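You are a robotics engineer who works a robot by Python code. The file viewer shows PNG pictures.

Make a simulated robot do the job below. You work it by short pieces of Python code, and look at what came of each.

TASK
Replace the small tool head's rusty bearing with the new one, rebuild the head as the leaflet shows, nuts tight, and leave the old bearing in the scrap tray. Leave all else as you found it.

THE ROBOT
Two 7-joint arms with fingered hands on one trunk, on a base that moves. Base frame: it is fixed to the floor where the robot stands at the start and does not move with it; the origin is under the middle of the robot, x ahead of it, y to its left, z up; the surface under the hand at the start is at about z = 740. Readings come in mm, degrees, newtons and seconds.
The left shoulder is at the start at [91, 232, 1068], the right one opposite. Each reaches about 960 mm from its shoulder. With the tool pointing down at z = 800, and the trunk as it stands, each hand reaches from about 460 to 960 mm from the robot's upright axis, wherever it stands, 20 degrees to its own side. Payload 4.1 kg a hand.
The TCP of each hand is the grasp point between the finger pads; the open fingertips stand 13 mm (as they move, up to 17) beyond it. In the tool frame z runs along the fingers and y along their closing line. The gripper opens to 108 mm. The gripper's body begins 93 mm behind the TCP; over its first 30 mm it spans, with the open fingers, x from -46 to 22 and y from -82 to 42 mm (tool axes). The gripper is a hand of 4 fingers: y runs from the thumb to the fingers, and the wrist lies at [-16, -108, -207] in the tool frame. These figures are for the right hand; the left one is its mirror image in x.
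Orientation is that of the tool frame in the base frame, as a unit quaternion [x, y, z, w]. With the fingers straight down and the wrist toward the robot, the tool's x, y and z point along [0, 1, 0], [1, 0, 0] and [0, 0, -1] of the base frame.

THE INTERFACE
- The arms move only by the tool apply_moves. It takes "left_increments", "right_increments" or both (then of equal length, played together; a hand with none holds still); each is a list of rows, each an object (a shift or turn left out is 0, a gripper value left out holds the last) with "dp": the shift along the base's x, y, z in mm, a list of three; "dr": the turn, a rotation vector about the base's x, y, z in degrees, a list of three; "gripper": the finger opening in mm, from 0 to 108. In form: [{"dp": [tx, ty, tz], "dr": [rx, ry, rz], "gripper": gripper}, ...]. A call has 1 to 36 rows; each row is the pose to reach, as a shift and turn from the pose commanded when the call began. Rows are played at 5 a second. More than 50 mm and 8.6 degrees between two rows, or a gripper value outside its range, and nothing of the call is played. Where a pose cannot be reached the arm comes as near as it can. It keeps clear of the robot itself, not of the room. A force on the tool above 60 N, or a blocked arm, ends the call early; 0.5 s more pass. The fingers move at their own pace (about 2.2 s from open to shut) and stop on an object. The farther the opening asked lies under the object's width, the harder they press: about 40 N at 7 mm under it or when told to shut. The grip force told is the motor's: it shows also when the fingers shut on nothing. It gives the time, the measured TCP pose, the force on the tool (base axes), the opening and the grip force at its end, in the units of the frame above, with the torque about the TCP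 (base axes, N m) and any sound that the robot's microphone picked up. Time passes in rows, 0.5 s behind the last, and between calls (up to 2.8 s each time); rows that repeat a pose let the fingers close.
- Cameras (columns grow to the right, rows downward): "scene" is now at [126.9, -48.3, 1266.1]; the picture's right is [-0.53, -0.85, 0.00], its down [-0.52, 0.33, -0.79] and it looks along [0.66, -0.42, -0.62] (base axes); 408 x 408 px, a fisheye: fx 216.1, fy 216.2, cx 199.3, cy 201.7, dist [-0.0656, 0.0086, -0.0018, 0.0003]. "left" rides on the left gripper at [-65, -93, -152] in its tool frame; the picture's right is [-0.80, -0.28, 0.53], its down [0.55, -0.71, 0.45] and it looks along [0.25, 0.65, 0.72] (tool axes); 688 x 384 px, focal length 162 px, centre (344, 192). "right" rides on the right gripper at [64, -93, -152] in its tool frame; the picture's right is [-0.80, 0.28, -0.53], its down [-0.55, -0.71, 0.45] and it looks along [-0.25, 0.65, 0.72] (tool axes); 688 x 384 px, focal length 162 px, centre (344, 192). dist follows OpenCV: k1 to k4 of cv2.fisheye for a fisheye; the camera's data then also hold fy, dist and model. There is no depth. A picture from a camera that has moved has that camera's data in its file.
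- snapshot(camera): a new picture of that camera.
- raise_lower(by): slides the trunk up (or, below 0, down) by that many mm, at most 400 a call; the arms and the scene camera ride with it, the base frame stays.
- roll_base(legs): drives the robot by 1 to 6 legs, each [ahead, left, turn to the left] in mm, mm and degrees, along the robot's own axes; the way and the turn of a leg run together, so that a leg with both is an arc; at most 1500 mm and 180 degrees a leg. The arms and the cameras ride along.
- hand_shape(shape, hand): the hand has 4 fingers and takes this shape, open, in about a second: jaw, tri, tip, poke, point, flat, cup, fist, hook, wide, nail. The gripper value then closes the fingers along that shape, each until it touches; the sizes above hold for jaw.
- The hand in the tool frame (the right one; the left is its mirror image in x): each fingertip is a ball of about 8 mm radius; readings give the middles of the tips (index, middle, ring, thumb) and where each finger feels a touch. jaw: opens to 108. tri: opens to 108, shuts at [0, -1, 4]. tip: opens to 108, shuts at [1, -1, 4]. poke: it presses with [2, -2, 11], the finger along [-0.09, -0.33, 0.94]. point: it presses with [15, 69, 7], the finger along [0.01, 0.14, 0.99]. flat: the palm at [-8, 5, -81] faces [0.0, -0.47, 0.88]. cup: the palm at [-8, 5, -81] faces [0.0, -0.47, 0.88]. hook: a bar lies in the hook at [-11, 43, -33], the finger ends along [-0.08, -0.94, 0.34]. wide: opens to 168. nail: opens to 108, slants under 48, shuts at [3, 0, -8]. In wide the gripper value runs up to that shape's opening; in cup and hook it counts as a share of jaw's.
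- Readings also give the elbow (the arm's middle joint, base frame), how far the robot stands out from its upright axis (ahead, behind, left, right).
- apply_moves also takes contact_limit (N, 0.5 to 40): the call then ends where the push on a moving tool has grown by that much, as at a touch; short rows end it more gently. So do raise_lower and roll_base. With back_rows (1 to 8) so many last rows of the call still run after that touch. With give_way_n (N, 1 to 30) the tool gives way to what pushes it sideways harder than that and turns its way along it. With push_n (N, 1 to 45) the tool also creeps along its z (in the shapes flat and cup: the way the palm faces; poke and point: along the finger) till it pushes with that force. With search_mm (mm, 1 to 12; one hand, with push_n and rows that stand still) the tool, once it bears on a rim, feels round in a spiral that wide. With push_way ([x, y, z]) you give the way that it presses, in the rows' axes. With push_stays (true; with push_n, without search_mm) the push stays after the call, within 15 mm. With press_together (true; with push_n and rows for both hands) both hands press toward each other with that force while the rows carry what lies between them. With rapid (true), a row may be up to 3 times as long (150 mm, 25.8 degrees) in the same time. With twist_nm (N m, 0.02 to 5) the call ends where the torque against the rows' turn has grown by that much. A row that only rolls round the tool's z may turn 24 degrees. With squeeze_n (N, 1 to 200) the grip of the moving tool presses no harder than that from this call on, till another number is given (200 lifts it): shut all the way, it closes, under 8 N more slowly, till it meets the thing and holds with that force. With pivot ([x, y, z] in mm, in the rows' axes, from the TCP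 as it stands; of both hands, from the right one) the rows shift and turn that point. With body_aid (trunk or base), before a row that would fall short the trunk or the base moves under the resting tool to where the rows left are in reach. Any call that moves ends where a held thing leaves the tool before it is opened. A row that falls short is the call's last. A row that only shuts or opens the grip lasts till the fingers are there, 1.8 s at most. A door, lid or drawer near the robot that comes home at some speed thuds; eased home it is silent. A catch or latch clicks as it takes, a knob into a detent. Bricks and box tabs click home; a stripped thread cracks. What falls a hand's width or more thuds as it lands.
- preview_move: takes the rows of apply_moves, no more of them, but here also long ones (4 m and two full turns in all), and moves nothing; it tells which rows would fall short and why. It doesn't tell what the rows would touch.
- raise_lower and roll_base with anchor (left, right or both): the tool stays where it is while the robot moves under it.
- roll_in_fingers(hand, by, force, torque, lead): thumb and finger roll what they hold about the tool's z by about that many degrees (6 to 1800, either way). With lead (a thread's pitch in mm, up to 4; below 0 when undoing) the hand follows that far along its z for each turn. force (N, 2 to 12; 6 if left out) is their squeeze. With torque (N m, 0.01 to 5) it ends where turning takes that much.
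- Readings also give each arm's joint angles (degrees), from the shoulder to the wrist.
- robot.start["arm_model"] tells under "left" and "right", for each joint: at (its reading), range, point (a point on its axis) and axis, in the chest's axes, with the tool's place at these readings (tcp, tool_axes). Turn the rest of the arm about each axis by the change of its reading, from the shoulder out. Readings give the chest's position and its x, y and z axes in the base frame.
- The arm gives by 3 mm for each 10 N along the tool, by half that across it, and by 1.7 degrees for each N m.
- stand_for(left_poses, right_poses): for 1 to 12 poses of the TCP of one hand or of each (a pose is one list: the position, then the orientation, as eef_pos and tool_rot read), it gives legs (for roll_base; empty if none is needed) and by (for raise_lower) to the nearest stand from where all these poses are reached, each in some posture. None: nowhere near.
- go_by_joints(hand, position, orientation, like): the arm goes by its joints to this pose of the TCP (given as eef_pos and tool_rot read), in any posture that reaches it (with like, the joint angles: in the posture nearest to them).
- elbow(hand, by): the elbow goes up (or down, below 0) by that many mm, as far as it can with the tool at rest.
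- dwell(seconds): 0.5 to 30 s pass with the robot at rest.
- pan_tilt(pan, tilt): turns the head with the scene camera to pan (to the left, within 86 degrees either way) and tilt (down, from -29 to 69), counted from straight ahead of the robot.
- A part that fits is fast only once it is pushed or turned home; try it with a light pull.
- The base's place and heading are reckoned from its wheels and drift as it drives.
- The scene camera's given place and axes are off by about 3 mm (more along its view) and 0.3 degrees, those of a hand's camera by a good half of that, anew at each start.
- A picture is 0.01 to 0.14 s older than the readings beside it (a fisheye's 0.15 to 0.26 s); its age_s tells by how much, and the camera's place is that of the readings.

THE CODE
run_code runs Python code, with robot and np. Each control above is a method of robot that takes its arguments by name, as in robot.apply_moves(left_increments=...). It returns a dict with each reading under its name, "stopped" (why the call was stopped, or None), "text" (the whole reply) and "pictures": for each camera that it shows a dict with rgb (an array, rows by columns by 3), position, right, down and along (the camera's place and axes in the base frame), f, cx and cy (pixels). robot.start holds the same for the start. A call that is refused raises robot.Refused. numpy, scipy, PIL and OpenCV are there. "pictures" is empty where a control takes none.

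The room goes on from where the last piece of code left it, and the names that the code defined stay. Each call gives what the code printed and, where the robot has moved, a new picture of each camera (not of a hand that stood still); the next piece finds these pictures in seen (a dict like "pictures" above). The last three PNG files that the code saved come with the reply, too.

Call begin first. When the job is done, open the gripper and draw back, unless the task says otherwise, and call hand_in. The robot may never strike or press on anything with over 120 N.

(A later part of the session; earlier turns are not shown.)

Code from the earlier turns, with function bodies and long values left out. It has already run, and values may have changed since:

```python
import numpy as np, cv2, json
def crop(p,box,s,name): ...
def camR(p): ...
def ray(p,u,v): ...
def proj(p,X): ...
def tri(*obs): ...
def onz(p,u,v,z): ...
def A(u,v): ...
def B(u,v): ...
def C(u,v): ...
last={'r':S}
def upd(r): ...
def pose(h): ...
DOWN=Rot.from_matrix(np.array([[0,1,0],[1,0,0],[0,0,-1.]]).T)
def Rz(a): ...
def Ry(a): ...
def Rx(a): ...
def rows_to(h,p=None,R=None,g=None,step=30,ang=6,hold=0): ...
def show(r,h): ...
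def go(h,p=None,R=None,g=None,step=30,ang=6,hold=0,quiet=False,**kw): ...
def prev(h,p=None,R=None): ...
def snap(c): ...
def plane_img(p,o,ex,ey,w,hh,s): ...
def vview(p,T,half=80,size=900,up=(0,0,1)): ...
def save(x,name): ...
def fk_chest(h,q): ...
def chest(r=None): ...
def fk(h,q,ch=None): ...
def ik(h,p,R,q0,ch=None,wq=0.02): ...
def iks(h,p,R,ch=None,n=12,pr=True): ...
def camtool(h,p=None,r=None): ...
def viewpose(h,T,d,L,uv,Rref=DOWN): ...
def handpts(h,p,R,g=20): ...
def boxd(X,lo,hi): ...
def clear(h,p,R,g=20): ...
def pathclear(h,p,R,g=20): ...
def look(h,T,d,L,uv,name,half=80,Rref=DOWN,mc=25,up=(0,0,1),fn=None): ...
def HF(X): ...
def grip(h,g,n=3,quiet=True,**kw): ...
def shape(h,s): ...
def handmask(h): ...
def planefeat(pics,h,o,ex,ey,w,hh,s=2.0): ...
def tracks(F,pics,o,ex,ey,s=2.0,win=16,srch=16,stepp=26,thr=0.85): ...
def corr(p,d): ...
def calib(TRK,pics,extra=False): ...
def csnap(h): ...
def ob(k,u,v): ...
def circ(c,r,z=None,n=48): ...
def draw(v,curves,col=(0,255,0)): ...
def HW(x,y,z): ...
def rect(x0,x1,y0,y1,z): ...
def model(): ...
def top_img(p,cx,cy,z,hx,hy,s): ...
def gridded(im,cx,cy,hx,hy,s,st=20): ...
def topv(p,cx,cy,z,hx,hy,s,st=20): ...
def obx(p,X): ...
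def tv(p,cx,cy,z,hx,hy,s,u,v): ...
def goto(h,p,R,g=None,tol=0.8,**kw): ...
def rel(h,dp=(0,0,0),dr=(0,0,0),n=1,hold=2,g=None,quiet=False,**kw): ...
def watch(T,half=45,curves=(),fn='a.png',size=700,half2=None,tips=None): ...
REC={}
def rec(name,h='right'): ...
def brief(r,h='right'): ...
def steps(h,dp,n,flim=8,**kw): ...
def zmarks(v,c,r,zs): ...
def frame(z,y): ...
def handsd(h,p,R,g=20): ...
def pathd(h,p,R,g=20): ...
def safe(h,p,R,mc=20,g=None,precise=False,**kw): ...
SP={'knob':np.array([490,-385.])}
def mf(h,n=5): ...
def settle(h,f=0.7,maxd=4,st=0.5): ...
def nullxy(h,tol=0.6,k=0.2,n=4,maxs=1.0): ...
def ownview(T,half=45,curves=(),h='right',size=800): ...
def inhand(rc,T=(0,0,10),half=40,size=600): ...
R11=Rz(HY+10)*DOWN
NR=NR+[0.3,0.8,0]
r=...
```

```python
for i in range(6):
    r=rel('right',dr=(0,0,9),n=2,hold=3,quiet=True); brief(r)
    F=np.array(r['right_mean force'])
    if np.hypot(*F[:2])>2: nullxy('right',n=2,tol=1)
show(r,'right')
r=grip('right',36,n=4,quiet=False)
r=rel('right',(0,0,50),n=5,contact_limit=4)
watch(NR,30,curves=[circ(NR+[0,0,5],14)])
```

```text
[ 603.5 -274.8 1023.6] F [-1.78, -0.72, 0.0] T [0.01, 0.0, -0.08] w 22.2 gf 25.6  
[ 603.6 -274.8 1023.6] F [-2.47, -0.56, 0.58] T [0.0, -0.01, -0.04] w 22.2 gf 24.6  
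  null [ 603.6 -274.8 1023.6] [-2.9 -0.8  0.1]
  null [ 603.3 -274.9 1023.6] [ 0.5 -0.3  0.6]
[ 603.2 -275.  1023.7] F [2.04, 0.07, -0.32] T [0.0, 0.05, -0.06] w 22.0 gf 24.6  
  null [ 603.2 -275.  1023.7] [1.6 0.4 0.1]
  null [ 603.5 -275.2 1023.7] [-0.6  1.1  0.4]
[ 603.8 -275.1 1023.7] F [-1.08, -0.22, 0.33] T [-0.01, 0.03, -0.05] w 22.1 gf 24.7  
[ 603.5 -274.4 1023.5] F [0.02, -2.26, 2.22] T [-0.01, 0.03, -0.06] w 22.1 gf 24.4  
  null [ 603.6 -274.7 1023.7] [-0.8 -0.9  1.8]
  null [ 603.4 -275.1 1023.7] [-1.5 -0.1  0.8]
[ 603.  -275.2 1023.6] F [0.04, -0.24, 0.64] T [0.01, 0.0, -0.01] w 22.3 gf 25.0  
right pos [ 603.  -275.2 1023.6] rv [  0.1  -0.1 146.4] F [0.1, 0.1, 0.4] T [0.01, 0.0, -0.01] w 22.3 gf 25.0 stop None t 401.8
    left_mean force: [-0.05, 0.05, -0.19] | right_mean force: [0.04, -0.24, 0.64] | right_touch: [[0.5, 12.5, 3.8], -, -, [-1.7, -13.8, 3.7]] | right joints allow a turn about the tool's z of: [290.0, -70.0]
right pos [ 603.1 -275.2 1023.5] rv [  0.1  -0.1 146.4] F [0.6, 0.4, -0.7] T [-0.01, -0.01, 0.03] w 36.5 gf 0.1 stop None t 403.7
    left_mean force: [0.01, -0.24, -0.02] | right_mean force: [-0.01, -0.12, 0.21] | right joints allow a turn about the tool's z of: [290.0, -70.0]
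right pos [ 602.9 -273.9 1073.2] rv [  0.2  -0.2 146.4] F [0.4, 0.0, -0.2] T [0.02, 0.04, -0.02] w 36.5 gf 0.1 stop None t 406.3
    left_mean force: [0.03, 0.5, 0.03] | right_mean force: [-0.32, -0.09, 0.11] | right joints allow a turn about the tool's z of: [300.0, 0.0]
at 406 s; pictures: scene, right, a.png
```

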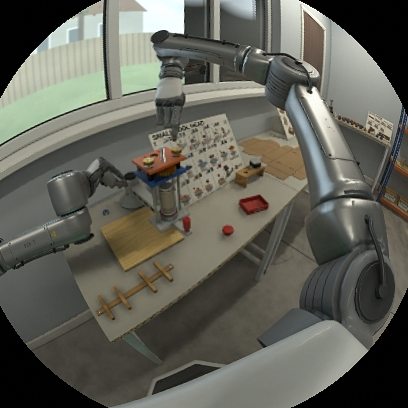

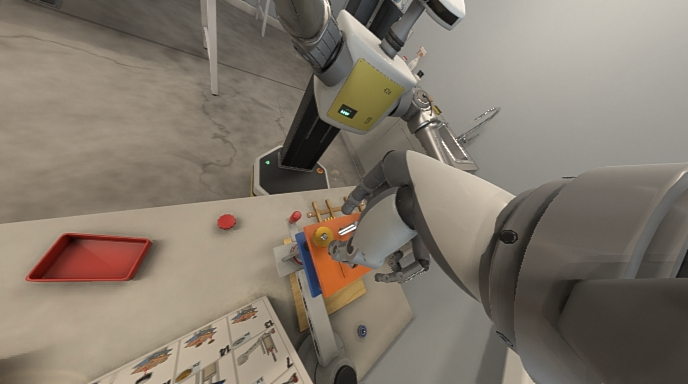

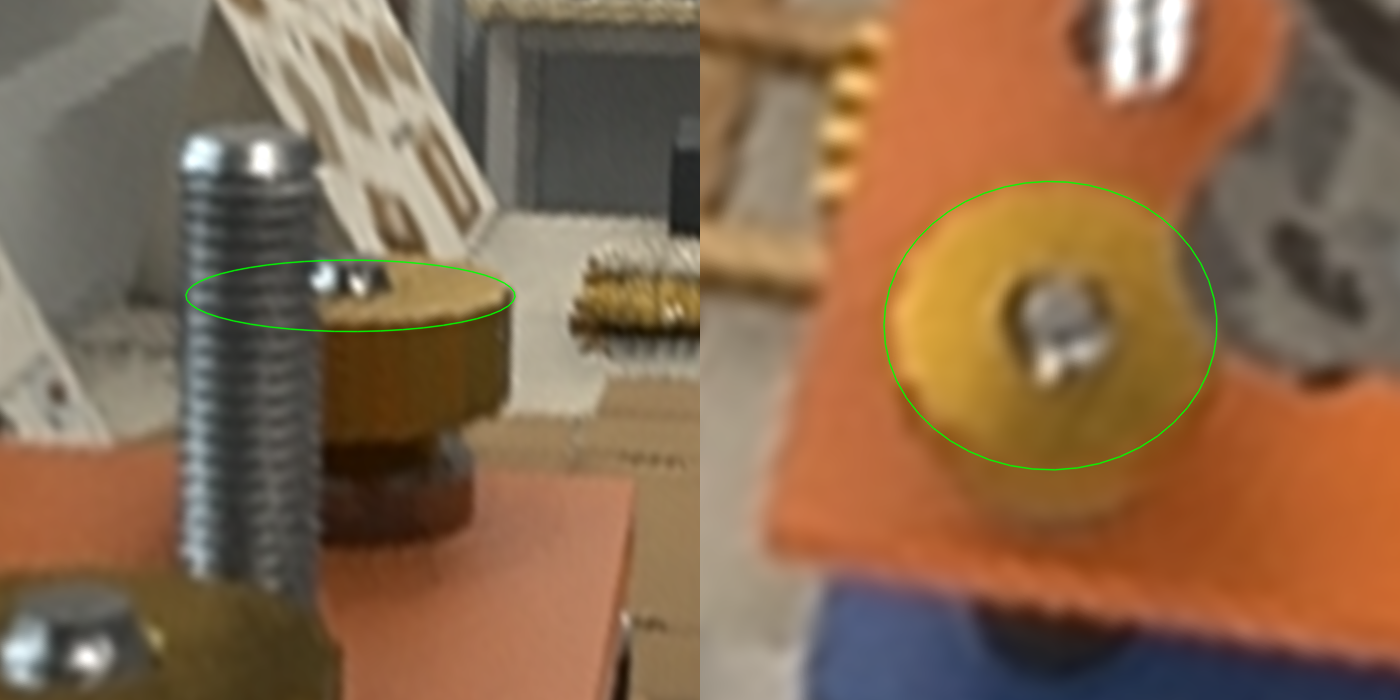

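```python
go('right',NR+[0,0,62],Rz(80)*DOWN,g=40)
goto('right',NR+[0,0,62],R11)
r=go('right',[603.7,-275.0,1024.4],R11,step=10,hold=3,contact_limit=4)
r=upd(robot.roll_in_fingers(hand='right',by=-720,lead=-1.25)); show(r,'right')
watch(NR,30,curves=[circ(NR+[0,0,5],14)])
```

```text
right pos [ 604.1 -275.2 1083.3] rv [ 0.2  0.5 80.5] F [-0.1, -0.5, 0.1] T [0.03, 0.0, -0.02] w 39.6 gf 0.1 stop None t 409.1
    right joints allow a turn about the tool's z of: [230.0, -70.0]
right pos [ 605.1 -274.4 1082. ] rv [-0.3 -0.2 20.8] F [-0.2, 0.2, 0.4] T [-0.04, -0.03, -0.02] w 39.6 gf 0.0 stop None t 413.2
    left_mean force: [-0.12, 0.03, 0.31] | right_mean force: [0.39, -0.01, -0.3] | right joints allow a turn about the tool's z of: [170.0, -140.0]
right pos [ 601.5 -274.1 1026.6] rv [ 0.5  0.  20.6] F [-0.4, 0.2, 0.2] T [0.01, -0.01, -0.02] w 39.6 gf 0.1 stop None t 416.2
    left_mean force: [-0.5, -0.05, -0.1] | right_mean force: [-0.08, -0.06, 0.1] | right joints allow a turn about the tool's z of: [170.0, -190.0]
right pos [ 603.7 -274.7 1027. ] rv [-0.7  0.  20.7] F [0.2, 0.0, -0.1] T [0.02, -0.03, 0.03] w 35.2 gf 0.1 stop None t 486.9
    left_mean force: [0.09, 0.15, -0.02] | right_mean force: [0.22, 0.25, -0.13] | fingers rolled: -720.0 | strokes: 6
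at 487 s; pictures: scene, right, a.png
```

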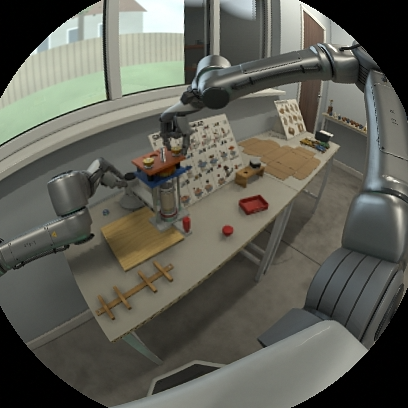

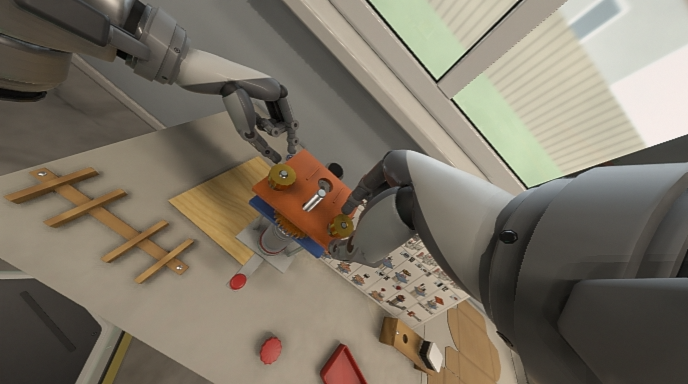

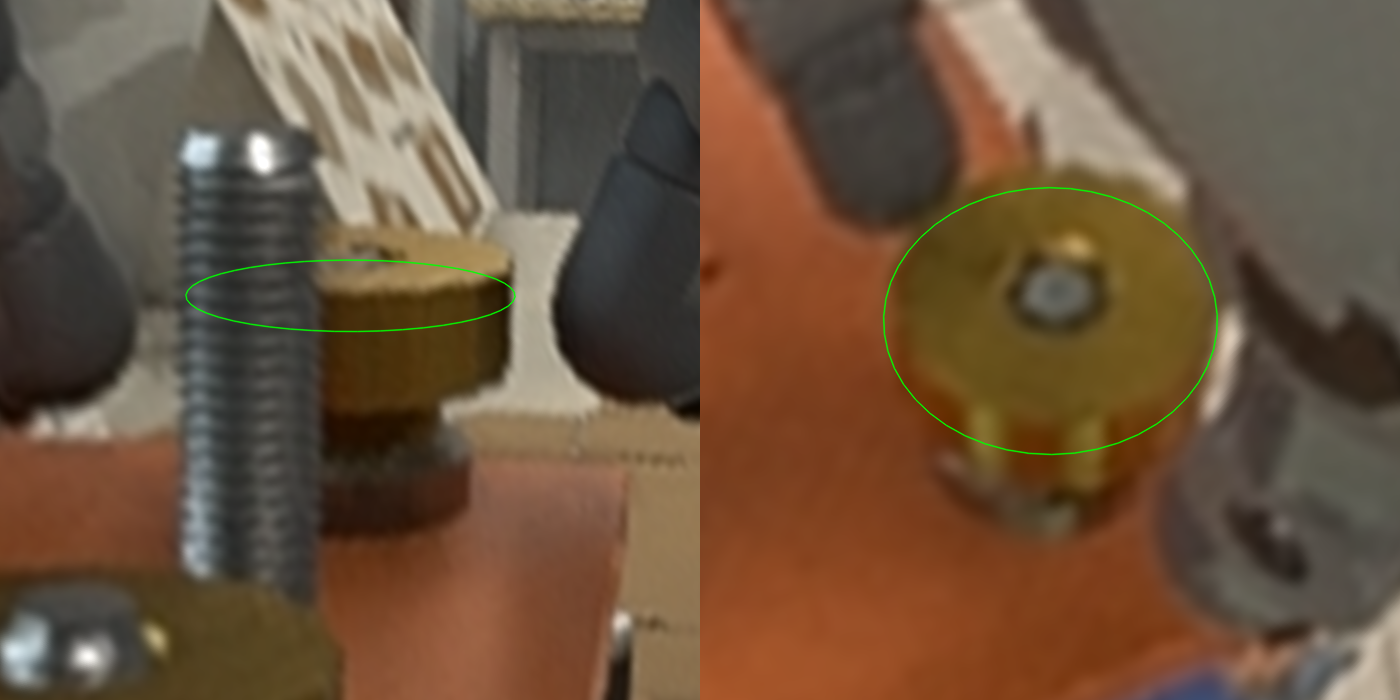

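```python
r=last['r'];print(r['right_joint angles'],r['right_elbow'],r['chest position'])
for y in (-50,-40,70):
    prev('right',None,Rz(y)*DOWN)
for y in (-45,15,75):
    q,e,m=ik('right',NR+[0,0,6],Rz(y)*DOWN,r['right_joint angles'],wq=0.05); print(y,q,round(e,1),round(m),fk('right',q)[2][3])
```

```text
[147.7, 77.1, -141.7, 122.5, 98.9, -34.4, 40.7] [216.0, -485.6, 1329.7] [4.4, 0.1, 1037.9]
every row is in reach
right fingertips at the last pose, as now bent (base frame): [[621.0, -293.0, 1024.0], [595.0, -276.0, 1079.0], [579.0, -286.0, 1088.0], [586.0, -255.0, 1025.0]]
every row is in reach
right fingertips at the last pose, as now bent (base frame): [[624.0, -290.0, 1024.0], [596.0, -278.0, 1079.0], [582.0, -290.0, 1088.0], [583.0, -259.0, 1025.0]]
every row is in reach
right fingertips at the last pose, as now bent (base frame): [[613.0, -250.0, 1024.0], [611.0, -281.0, 1079.0], [627.0, -290.0, 1088.0], [597.0, -299.0, 1025.0]]
-45 [ 118.5   72.8 -100.8  123.4   83.   -91.1  114.9] 0.0 21 [ 305.7 -480.3 1262.3]
15 [ 91.4  85.6 -69.7 123.9  84.8 -66.9  49.3] 0.0 20 [ 261.3 -555.7 1176.1]
75 [ 97.9  80.9 -75.7 100.1 132.  -68.3 -35.6] 0.1 32 [ 287.  -534.6 1192.6]
at 487 s; pictures: scene
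```

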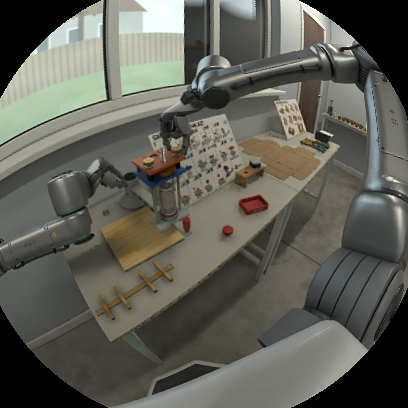

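```python
def fixelbow(h,z):
    dz=z-last['r'][h+'_elbow'][2]
    if abs(dz)>25:
        r=upd(robot.elbow(hand=h,by=float(dz))); print('elbow',r[h+'_elbow'],r[h+'_joint angles'],r[h+'_eef_pos'])
r=rel('right',(0,0,35),n=4,g=42,quiet=True)
fixelbow('right',1170)
goto('right',[603.8,-275.0,1060],R11)
goto('right',[603.8,-275.0,1027.2],R11,step=10,contact_limit=4)
r=upd(robot.roll_in_fingers(hand='right',by=-1080,lead=-1.25)); show(r,'right'); print(r['right_joint angles'],r['right_elbow'])
watch(NR,30,curves=[circ(NR+[0,0,5],14),rect(-24,72,-58,58,1005.6)])
```

```text
elbow [267.8, -554.3, 1171.0] [89.1, 83.7, -59.5, 120.2, 90.8, -72.5, 40.7] [605.6, -274.2, 1062.7]
right pos [ 603.6 -275.6 1060.6] rv [ 0.2  0.2 20.8] F [-0.4, 0.8, 0.6] T [-0.01, 0.0, -0.02] w 40.6 gf 0.1 stop None t 492.8
    left_mean force: [0.26, -0.02, -0.4] | right_mean force: [0.0, -0.19, -0.1] | right joints allow a turn about the tool's z of: [170.0, -180.0]
right pos [ 603.5 -272.8 1026.5] rv [ 0.  -0.2 20.8] F [0.4, -0.2, -0.5] T [-0.02, 0.0, 0.01] w 40.6 gf 0.1 stop None t 496.2
    left_mean force: [0.13, 0.06, -0.14] | right_mean force: [-0.2, 0.36, 0.02] | right joints allow a turn about the tool's z of: [170.0, -190.0]
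right pos [ 603.  -277.4 1034.5] rv [  -0.8    1.1 -169. ] F [-0.2, 0.2, -0.5] T [0.01, 0.0, 0.0] w 20.5 gf 3.9 stop it has come off its thread and is still held t 550.5
    right_touch: [[-0.1, 11.8, 5.3], -, -, [-1.1, -14.8, 3.1]] | fingers rolled: -710.0 | strokes: 5 | stopped: it has come off its thread and is still held
[123.4, 48.7, -118.7, 72.6, 148.7, -114.7, -156.4] [382.8, -346.3, 1293.2]
at 551 s; pictures: scene, right, a.png
```

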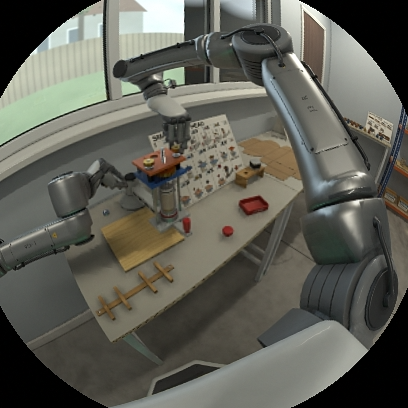

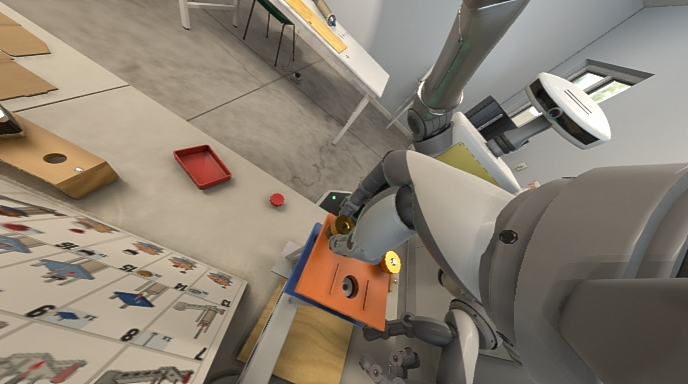

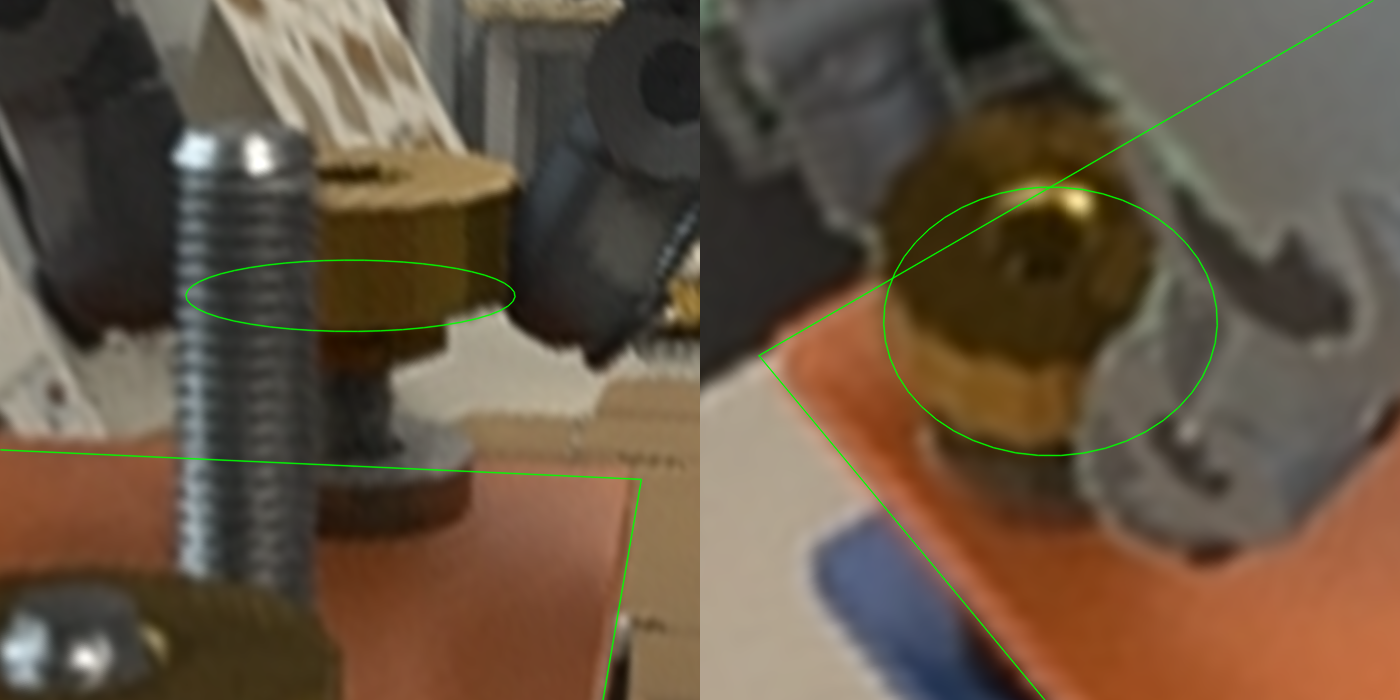

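```python
r=grip('right',0,n=4,quiet=False,squeeze_n=10)
r=steps('right',(0,0,4),4,flim=4)
watch(NR+[0,0,15],35,curves=[circ(NR+[0,0,5],14)])
```

```text
right pos [ 603.  -277.3 1034.5] rv [  -0.8    1.1 -169. ] F [-0.2, 0.5, -1.3] T [0.01, -0.05, -0.02] w 20.5 gf 4.8 stop None t 551.4
    left_mean force: [-0.07, -0.02, -0.09] | right_mean force: [-0.06, 0.01, -0.64] | right_touch: [[-0.3, 11.8, 5.4], -, -, [-1.1, -15.1, 2.8]] | right joints allow a turn about the tool's z of: [150.0, -20.0]
[ 601.8 -277.5 1037.4] F [0.02, 0.28, -0.47] T [0.02, -0.02, -0.03] w 20.5 gf 4.7  
[ 603.3 -277.1 1041.2] F [-0.12, 0.1, -0.5] T [-0.04, -0.03, 0.0] w 20.5 gf 4.8  
[ 603.3 -275.9 1045.3] F [0.1, -0.13, -0.09] T [0.0, -0.02, 0.01] w 20.8 gf 5.0  
[ 602.2 -276.3 1049.2] F [-0.03, 0.33, -0.88] T [0.01, -0.01, -0.02] w 20.8 gf 4.5
at 555 s; pictures: scene, right, a.png
```

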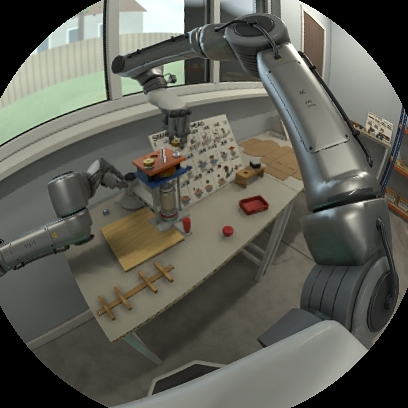

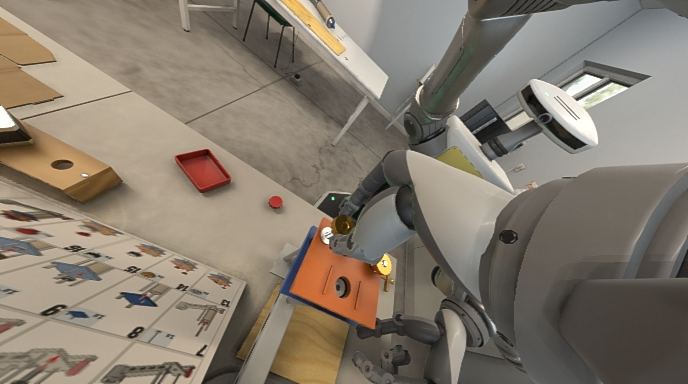

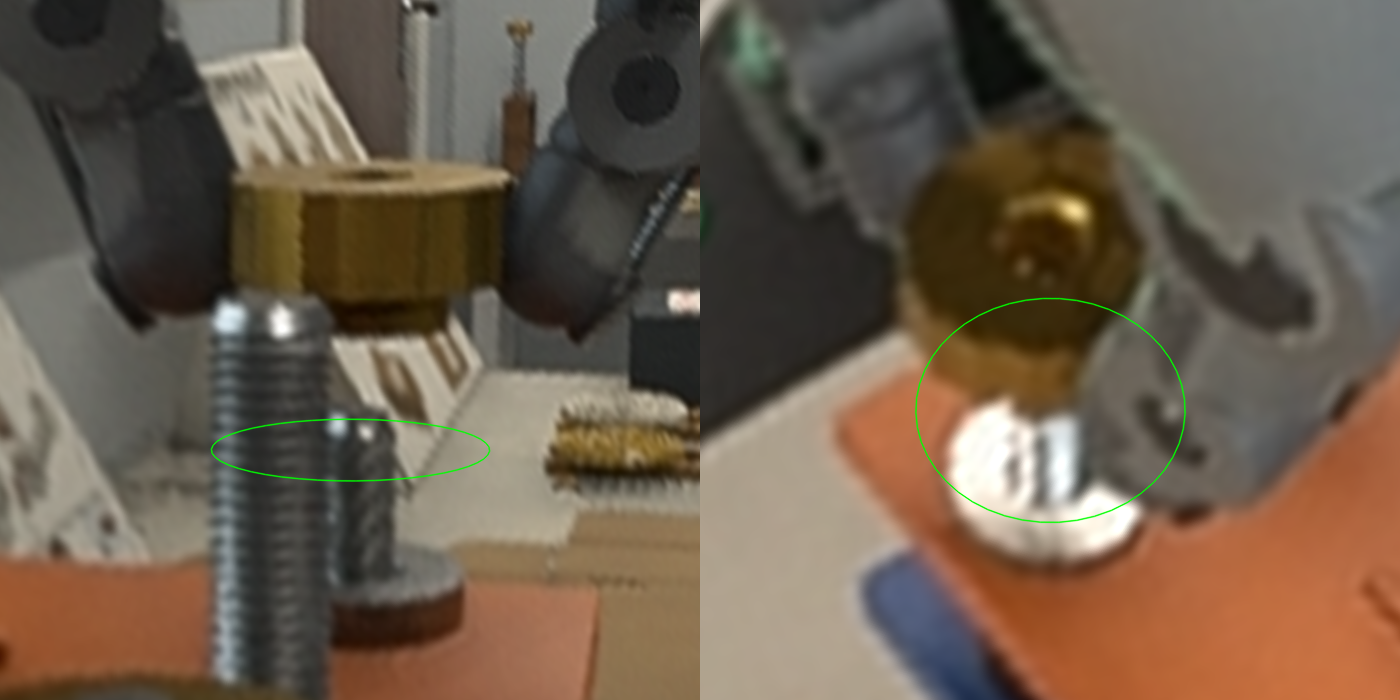

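```python
r=rel('right',(0,0,40),n=4,quiet=True)
go('right',[600,-300,1090],Rz(110)*DOWN,ang=5)
go('right',[590,-400,1080],Rz(40)*DOWN,ang=5)
print(last['r']['right_joint angles'],last['r']['right_elbow'])
fixelbow('right',1150)
SP['nutR']=np.array([565,-400.])
R40=Rz(40)*DOWN
def place(h,xy,R,zexp,name,gopen,pre=35,lim=2.0,fset=0.6,up=50):
    safe(h,[*xy,zexp+130],R,mc=10)
    goto(h,[*xy,zexp+pre],R)
    r=rel(h,(0,0,-(pre-8)),n=4,contact_limit=3,quiet=True)
    if r['stopped']: show(r,h); raise RuntimeError('early contact')
    r=rel(h,(0,0,-13),n=13,contact_limit=lim,quiet=True); brief(r,h)
    if not settle(h,f=fset): raise RuntimeError('no contact')
    rec(name,h)
    r=grip(h,gopen,n=5,quiet=False)
    r=rel(h,(0,0,up),n=5,quiet=True)
place('right',SP['nutR'],R40,754.5,'nutR_table',42)
p=csnap('right'); save(np.hstack([inhand(REC['nutR_table'])['rgb'],topv(p,*SP['nutR'],755,30,30,10,10)]),'a.png')
```

```text
right pos [ 598.9 -279.2 1079.1] rv [   0.9    0.9 -179.7] F [0.4, 0.1, -0.6] T [-0.02, 0.02, -0.01] w 21.5 gf 4.7 stop None t 557.8
    right_touch: [[-0.4, 12.4, 4.9], -, -, [-0.7, -14.5, 3.4]] | right hand out of reach, approached as far as the arm can: row 3 (row 3: joint 5, 6 at its end (1 is at the shoulder); short by 4.0 mm and 4.0 degrees) | right joints allow a turn about the tool's z of: [330.0, -20.0]
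right pos [ 589.8 -402.  1080.1] rv [ 0.2  0.1 40.2] F [0.5, 0.1, -0.9] T [0.0, 0.01, -0.03] w 20.9 gf 4.2 stop None t 564.1
    right_touch: [[0.4, 13.2, 4.8], -, -, [-1.3, -13.9, 2.7]] | right joints allow a turn about the tool's z of: [200.0, -90.0]
[131.1, 93.9, -113.3, 102.8, 126.2, -60.2, -13.4] [184.0, -557.0, 1247.3]
elbow [212.5, -584.5, 1158.9] [77.1, 92.5, -46.2, 104.0, 113.6, -74.8, -4.2] [589.4, -401.5, 1079.7]
right pos [ 565.3 -398.7  884.4] rv [ 0.3  0.2 39.8] F [0.5, 0.4, -0.4] T [0.02, -0.02, -0.01] w 21.0 gf 4.6 stop None t 568.2
    right_touch: [[0.1, 12.7, 4.9], -, -, [-1.6, -13.9, 2.6]] | right joints allow a turn about the tool's z of: [150.0, -180.0]
right pos [ 566.8 -399.7  789.8] rv [ 0.2  0.  40.1] F [0.6, -0.6, -0.3] T [0.01, 0.02, -0.01] w 20.9 gf 4.8 stop None t 572.3
    left_mean force: [-0.03, 0.53, 0.36] | right_mean force: [-0.02, -0.16, -0.44] | right_touch: [[0.4, 13.5, 4.9], -, -, [-0.4, -13.9, 3.6]] | right joints allow a turn about the tool's z of: [150.0, -180.0]
[ 567.3 -400.6  752.8] F [-0.8, 0.8, 0.1] T [0.02, -0.02, 0.02] w 20.9 gf 4.5 stopped in row 10 (right hand): the force on the tool changed by as much as was asked; the commanded pose now lies on the row's line, as far along as the tool got 
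  settle [ 567.3 -400.6  752.8] [0.2 0.  0.5]
  settle [ 567.2 -400.6  752.8] [ 0.2 -0.1  0.4]
  settle [ 566.8 -400.2  752.6] [ 1.2 -0.   2.7]
right pos [ 566.8 -400.2  752.4] rv [ 0.1 -0.1 40. ] F [0.4, -0.8, 2.5] T [0.03, -0.03, 0.02] w 42.9 gf 0.0 stop None t 585.2
    left_mean force: [0.01, -0.09, -0.06] | right_mean force: [-0.07, -0.37, 1.59] | right_touch: [[3.4, 31.7, 13.3], -, -, -] | right joints allow a turn about the tool's z of: [150.0, -180.0]
at 587 s; pictures: scene, right, a.png
```

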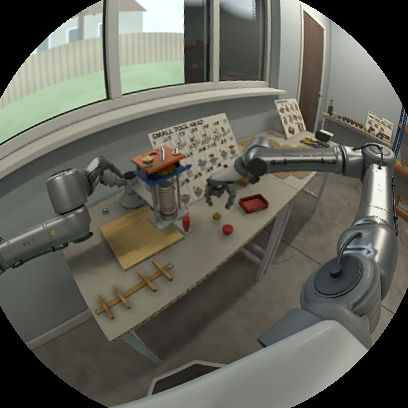

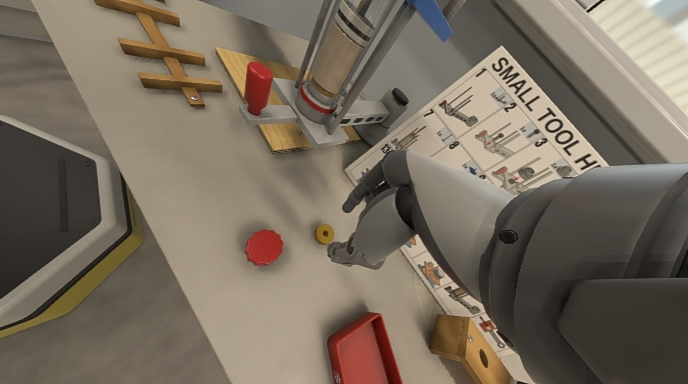

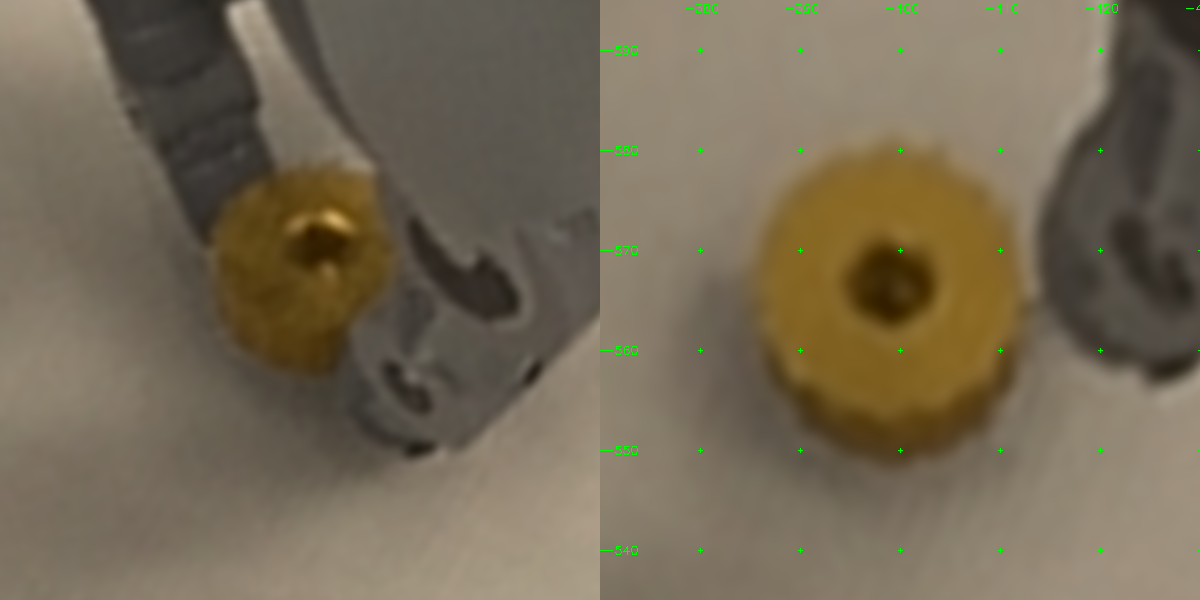

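```python
NL=HW(0,43,1020.6)+[0.3,0.6,0]
print([round(handsd('right',NL+[0,0,4],Rz(y)*DOWN,30)) for y in (-40,-30,0,30,65)])
safe('right',[570,-400,1100],R40)
safe('right',NL+[0,0,70],Rz(10)*DOWN,mc=10)
safe('right',NL+[0,0,60],Rz(-30)*DOWN,precise=True,mc=5)
print(last['r']['right_joint angles'],last['r']['right_elbow'])
r=go('right',NL+[0,0,4.2],Rz(-30)*DOWN,step=10,hold=3,contact_limit=4)
watch(NL,35,curves=[circ(NL+[0,0,5],14)],tips='right')
```

```text
[58, 61, 72, 61, 53]
right pos [ 573.4 -399.8 1097.6] rv [ 0.2 -0.1 39.9] F [-0.3, 0.3, 0.7] T [-0.02, 0.02, 0.0] w 41.3 gf 0.1 stop None t 589.3
    right joints allow a turn about the tool's z of: [200.0, -70.0]
right pos [ 587.  -189.  1093.4] rv [-0.2  0.2 10. ] F [0.6, 0.3, 0.3] T [0.02, -0.03, -0.04] w 41.3 gf 0.1 stop None t 591.2
    right joints allow a turn about the tool's z of: [150.0, -140.0]
right pos [ 588.2 -190.4 1081. ] rv [  0.1  -0.2 -30.4] F [-0.4, -0.3, 0.5] T [0.0, 0.01, -0.02] w 41.3 gf 0.0 stop None t 594.7
    left_mean force: [-0.05, -0.03, -0.36] | right_mean force: [-0.02, 0.15, 0.38] | right joints allow a turn about the tool's z of: [110.0, -240.0]
[108.0, 66.3, -72.9, 123.0, 84.9, -103.4, 106.3] [345.1, -460.1, 1227.3]
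right pos [ 586.6 -190.5 1024.4] rv [  0.   -0.2 -29.7] F [0.6, 0.3, 0.0] T [-0.02, 0.01, 0.02] w 41.3 gf 0.1 stop None t 597.7
    left_mean force: [-0.17, -0.32, -0.13] | right_mean force: [-0.25, -0.25, 0.14] | right joints allow a turn about the tool's z of: [110.0, -260.0]
at 598 s; pictures: scene, right, a.png
```

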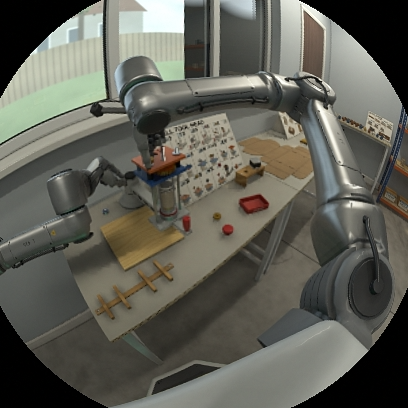

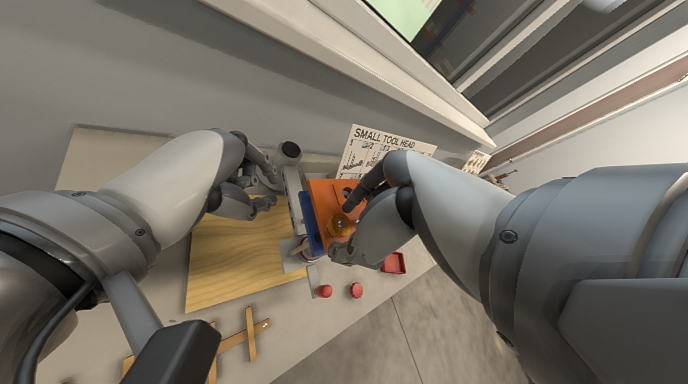

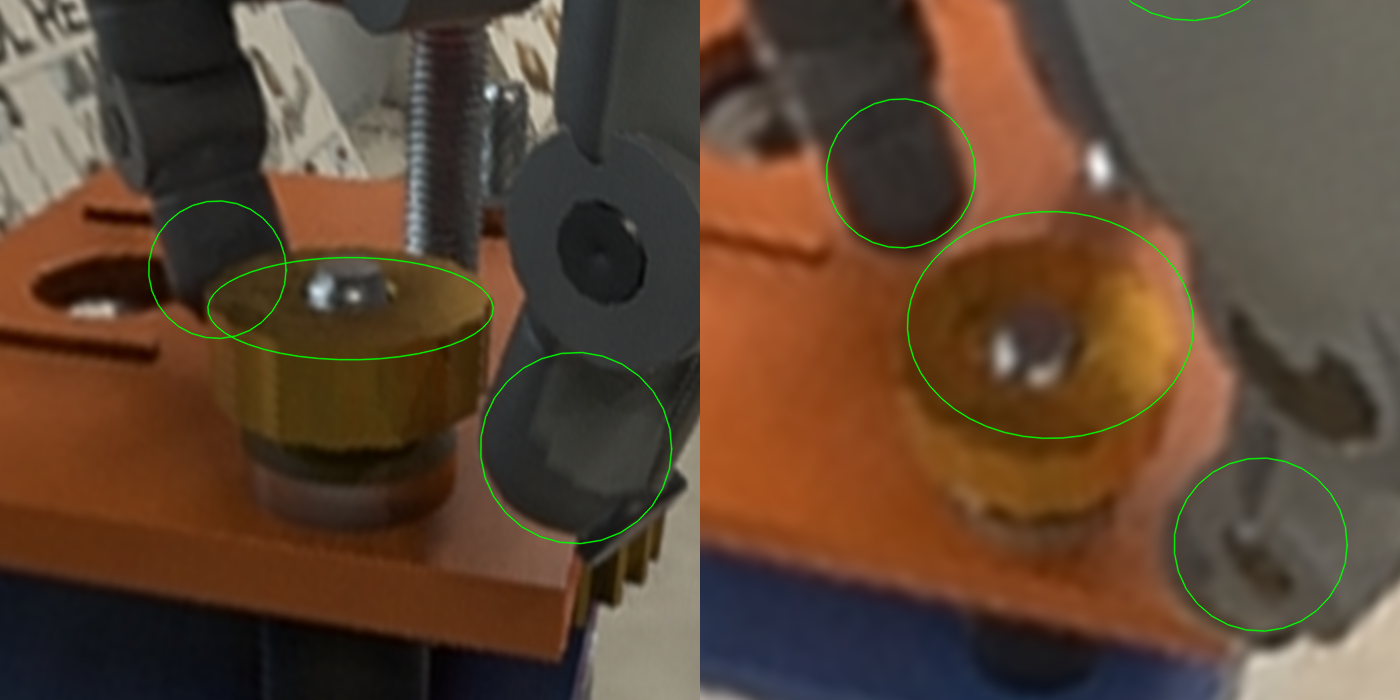

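```python
r=rel('right',(1.2,2.2,0),quiet=True)
r=grip('right',0,n=6,quiet=False,squeeze_n=15)
nullxy('right')
rec('nutL_seat')
for i in range(8):
    r=rel('right',dr=(0,0,12),n=3,hold=3,quiet=True); brief(r)
    F=np.array(r['right_mean force'])
    if np.hypot(*F[:2])>1.5: nullxy('right',n=3,tol=1)
show(r,'right')
watch(NL,35,curves=[circ(NL+[0,0,5],14)])
```

```text
right pos [ 588.3 -188.7 1023.7] rv [ -0.3   0.  -29.7] F [0.7, -0.3, -0.6] T [-0.04, -0.02, 0.04] w 21.6 gf 15.3 stop None t 601.4
    left_mean force: [-0.11, -0.06, -0.04] | right_mean force: [0.43, -0.28, 0.0] | right_touch: [[0.3, 12.1, 4.5], -, -, [0.0, -14.0, 2.7]] | right joints allow a turn about the tool's z of: [110.0, -260.0]
  null [ 588.3 -188.7 1023.7] [ 0.6 -0.8  0.1]
  null [ 588.3 -188.7 1023.7] [ 0.6 -0.4 -0.1]
  null [ 588.3 -188.3 1024. ] [-0.6  0.   0.1]
[ 588.8 -188.1 1024.1] F [-2.21, -0.34, 0.05] T [-0.01, 0.02, -0.02] w 21.0 gf 15.0  
  null [ 588.8 -188.1 1024.1] [-2.5 -0.6  0. ]
  null [ 588.4 -188.1 1024.1] [ 0.9 -0.2  0. ]
[ 588.3 -188.6 1024.2] F [2.26, 1.53, 0.07] T [-0.03, -0.04, -0.02] w 20.8 gf 15.1  
  null [ 588.3 -188.6 1024.2] [2.1 1.4 0. ]
  null [ 588.4 -188.  1024.2] [ 0.8 -1.3  0.2]
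  null [ 588.6 -188.3 1024.2] [-0.6  0.3  0.1]
[ 588.8 -188.4 1024.3] F [-1.28, -0.41, 0.81] T [-0.02, 0.0, -0.03] w 20.2 gf 14.9  
[ 589.2 -189.4 1023.4] F [-1.09, 1.02, -0.01] T [0.0, -0.07, -0.04] w 20.2 gf 15.0  
[ 589.  -189.1 1023.4] F [0.79, 0.59, 0.4] T [0.05, -0.05, -0.05] w 19.9 gf 15.1  
[ 588.8 -189.  1023.4] F [0.95, 0.78, -0.15] T [0.06, -0.03, -0.06] w 19.5 gf 14.7  
[ 587.9 -188.8 1024.7] F [-1.41, 1.58, 0.05] T [0.02, -0.01, -0.03] w 20.6 gf 15.0  
  null [ 587.9 -188.9 1024.7] [-1.5  1.3  0.2]
  null [ 587.8 -188.3 1024.7] [-0.5 -0.6  0. ]
[ 587.6 -188.5 1024.7] F [0.52, 0.44, 0.35] T [0.0, -0.02, -0.01] w 20.4 gf 14.9  
right pos [ 587.6 -188.5 1024.7] rv [ 0.1 -0.3 66.1] F [0.9, -0.1, -0.3] T [0.0, -0.02, -0.01] w 20.4 gf 14.9 stop None t 635.6
    left_mean force: [-0.14, 0.09, -0.08] | right_mean force: [0.52, 0.44, 0.35] | right_touch: [[-0.3, 12.5, 4.2], -, -, [-0.9, -14.2, 2.9]] | right joints allow a turn about the tool's z of: [210.0, -160.0]
at 636 s; pictures: scene, right, a.png
```

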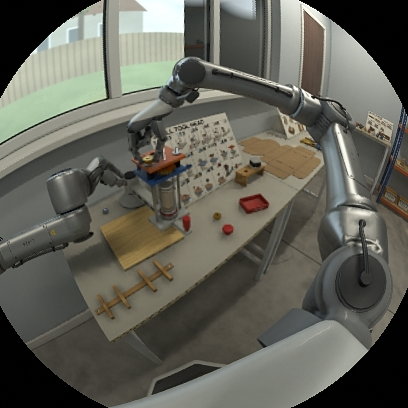

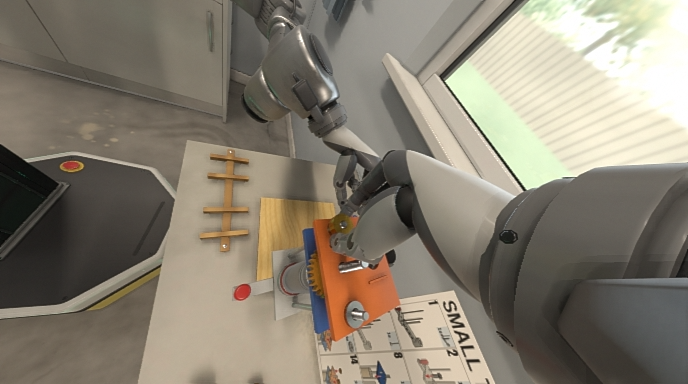

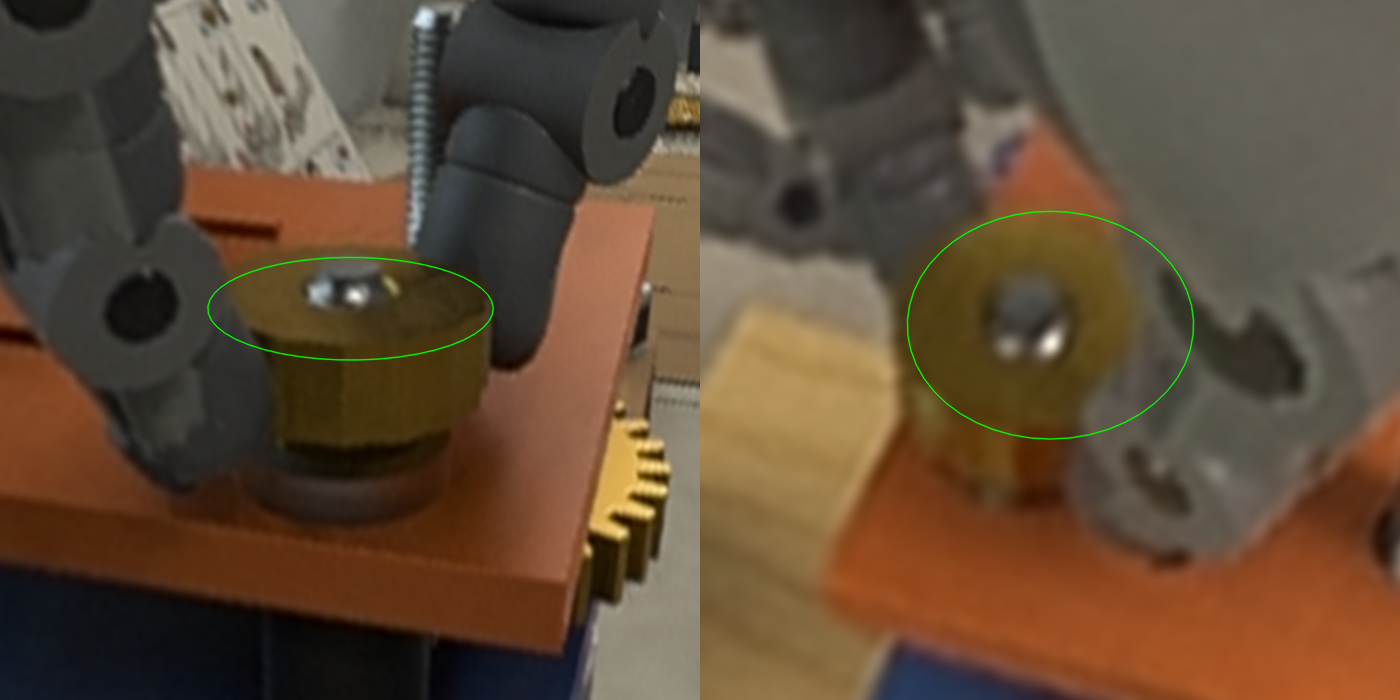

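```python
def yaw(h): 
    R=pose(h)[1]*DOWN.inv(); v=R.apply([1,0,0]); return np.degrees(np.arctan2(v[1],v[0]))
def stroke(h,ang,gopen=35,sq=8,pitch=1.25,back=True,**kw):
    # back stroke open, close, forward stroke
    if back:
        grip(h,gopen,n=2)
        r=rel(h,dr=(0,0,-ang),n=int(abs(ang)/7.5)+1,hold=2,quiet=True)
        if r['stopped']: show(r,h); raise RuntimeError('stop')
        r=grip(h,0,n=4,squeeze_n=sq)
        for i in range(2):
            F=mf(h,4)
            if np.hypot(*F[:2])<1.0: break
            d=np.array([F[0],F[1],0])*0.2; d*=min(1,1/np.linalg.norm(d)); rel(h,d,hold=1,quiet=True)
    r=rel(h,(0,0,pitch*ang/360),(0,0,ang),n=int(abs(ang)/5)+1,hold=3,quiet=True,**kw)
    print('yaw %.0f'%yaw(h),end=' '); brief(r,h)
    return r
for i in range(12):
    r=stroke('right',96)
    if r['stopped'] or np.linalg.norm(r['right_mean force'])>7: break
print(r['right_joint angles'],r['right_elbow'])
watch(NL,35,curves=[circ(NL+[0,0,5],14)])
```

```text
yaw 66 [ 590.6 -189.1 1025.6] F [2.03, 1.29, 0.22] T [0.02, -0.07, -0.02] w 22.0 gf 7.9  
yaw 66 [ 588.3 -188.7 1024.8] F [-2.18, 2.11, -0.2] T [0.03, -0.01, -0.06] w 23.6 gf 7.9  
yaw 66 [ 587.8 -188.1 1024.9] F [-1.47, 2.31, -0.02] T [-0.01, 0.02, -0.06] w 22.4 gf 7.7  
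yaw 66 [ 589.2 -188.8 1024.8] F [-1.07, 2.02, 0.03] T [0.02, -0.03, -0.02] w 22.5 gf 7.9  
yaw 66 [ 590.4 -188.6 1025.8] F [-0.44, 1.88, -0.02] T [0.01, 0.02, 0.0] w 20.9 gf 8.1  
yaw 66 [ 589.6 -189.1 1025.2] F [-1.77, 1.91, -0.09] T [0.01, -0.06, -0.02] w 21.2 gf 8.0  
yaw 66 [ 588.1 -188.3 1025.8] F [-3.06, 0.6, -0.03] T [0.04, 0.0, -0.04] w 25.7 gf 8.2  
yaw 67 [ 588.2 -187.3 1027. ] F [0.72, 3.24, 0.41] T [0.06, -0.01, -0.02] w 22.7 gf 8.2  
yaw 66 [ 587.8 -187.7 1026.8] F [-1.34, 2.63, -0.13] T [0.06, 0.02, -0.03] w 22.2 gf 7.8  
yaw 66 [ 587.5 -187.9 1028.5] F [-0.89, 2.31, -0.31] T [0.03, -0.02, -0.02] w 20.5 gf 7.8  
yaw 66 [ 588.5 -188.1 1028.8] F [-4.08, 2.88, 0.02] T [-0.01, -0.01, -0.02] w 20.9 gf 7.8  
yaw 66 [ 590.  -187.7 1027.9] F [-1.32, 1.48, 0.02] T [0.0, 0.01, -0.03] w 26.1 gf 8.3  
[96.2, 77.0, -68.8, 113.0, 118.1, -61.6, -8.2] [309.0, -525.4, 1184.5]
at 807 s; pictures: scene, right, a.png
```

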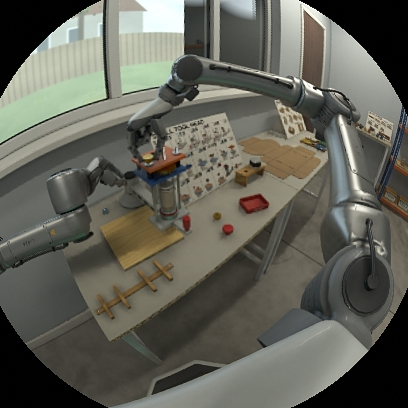

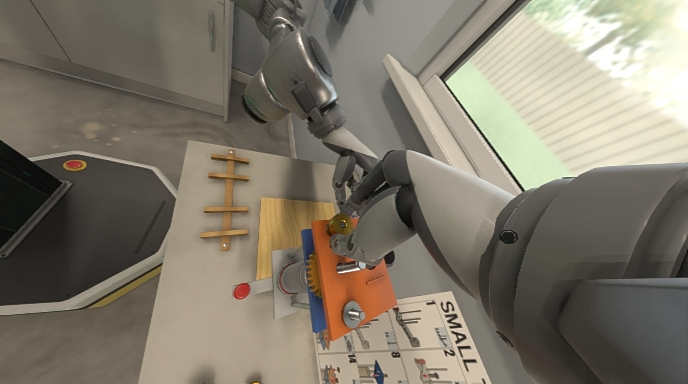

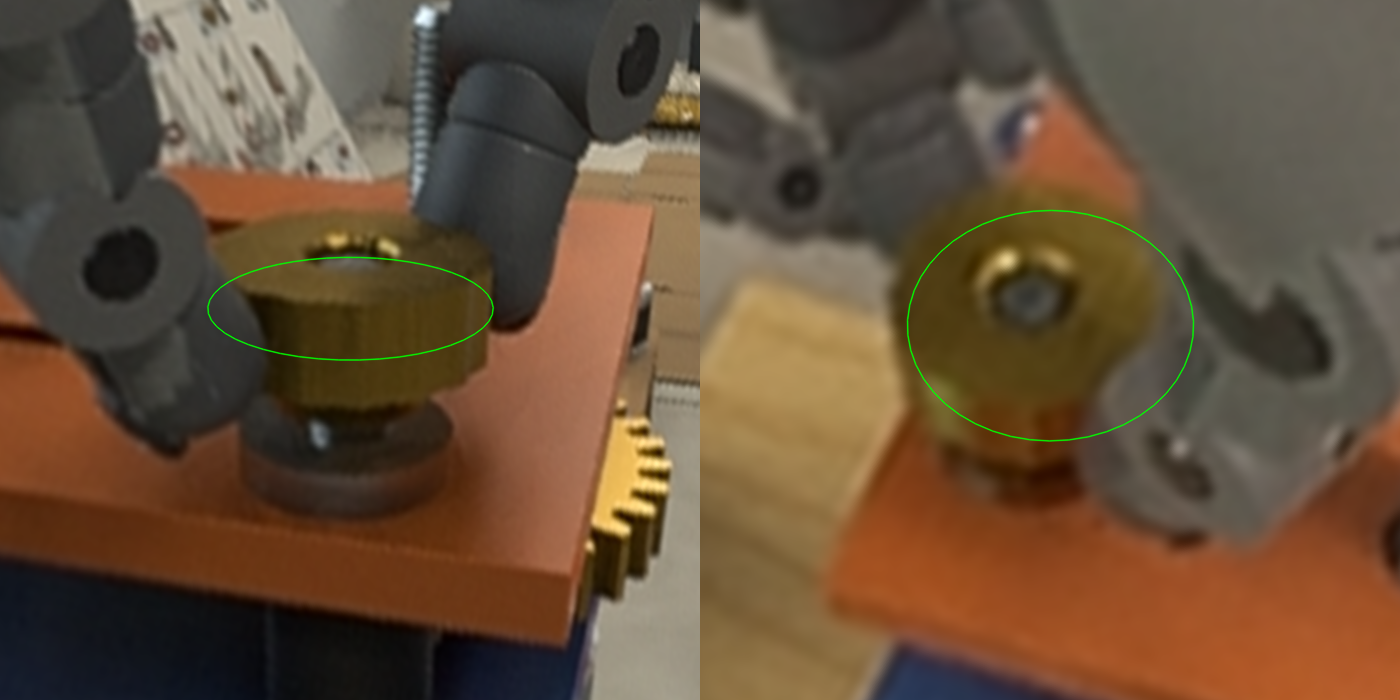

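```python
def pulltest(h,d=1.5):
    nullxy(h,n=3,tol=1.0)
    rel(h,(0,0,d),n=2,hold=1,quiet=True); F=mf(h,5); print('  pull',pose(h)[0],F)
    if F[2]>-1.2:
        rel(h,(0,0,d),n=2,hold=1,quiet=True); F=mf(h,5); print('  pull',pose(h)[0],F)
        if F[2]>-1.2: return True
        rel(h,(0,0,-d),hold=1,quiet=True)
    rel(h,(0,0,-d),hold=1,quiet=True); return False
for i in range(6):
    r=stroke('right',96)
    if pulltest('right'): print('FREE after',i+1); break
watch(NL,35,curves=[circ(NL+[0,0,5],14)])
```

```text
yaw 66 [ 589.3 -188.3 1028.5] F [0.52, 1.39, 0.03] T [-0.03, 0.0, 0.01] w 22.3 gf 7.6  
  null [ 589.3 -188.4 1028.5] [1.4 0.8 0.2]
  null [ 588.9 -188.5 1028.1] [-1.6 -0.2  0.2]
  null [ 588.9 -188.5 1028.1] [-1.5  0.2  0.3]
  pull [ 588.8 -188.8 1028.5] [-0.6  1.2 -1.7]
yaw 66 [ 588.8 -190.  1027.9] F [0.44, 0.4, -0.2] T [0.01, 0.03, -0.02] w 25.2 gf 3.3  
  null [ 588.8 -190.  1027.9] [ 1.3  0.4 -0.1]
  null [ 589.3 -188.7 1028.3] [ 0.5 -0.8  0.1]
  pull [ 587.2 -188.6 1029.1] [ 1.4  0.2 -0.8]
  pull [ 587.9 -189.1 1030.8] [ 1.   0.1 -2.8]
yaw 66 [ 588.2 -188.2 1028.1] F [0.19, 1.23, 0.37] T [0.02, 0.0, 0.02] w 25.7 gf 7.8  
  null [ 588.2 -188.2 1028.2] [0.5 1.3 0.5]
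  null [ 588.2 -187.6 1028.6] [ 0.2 -0.2  0.6]
  pull [ 587.7 -187.3 1030. ] [-0.1 -0.  -0.7]
  pull [ 588.7 -189.1 1031.4] [ 0.1  0.3 -0.3]
FREE after 3
at 882 s; pictures: scene, right, a.png
```

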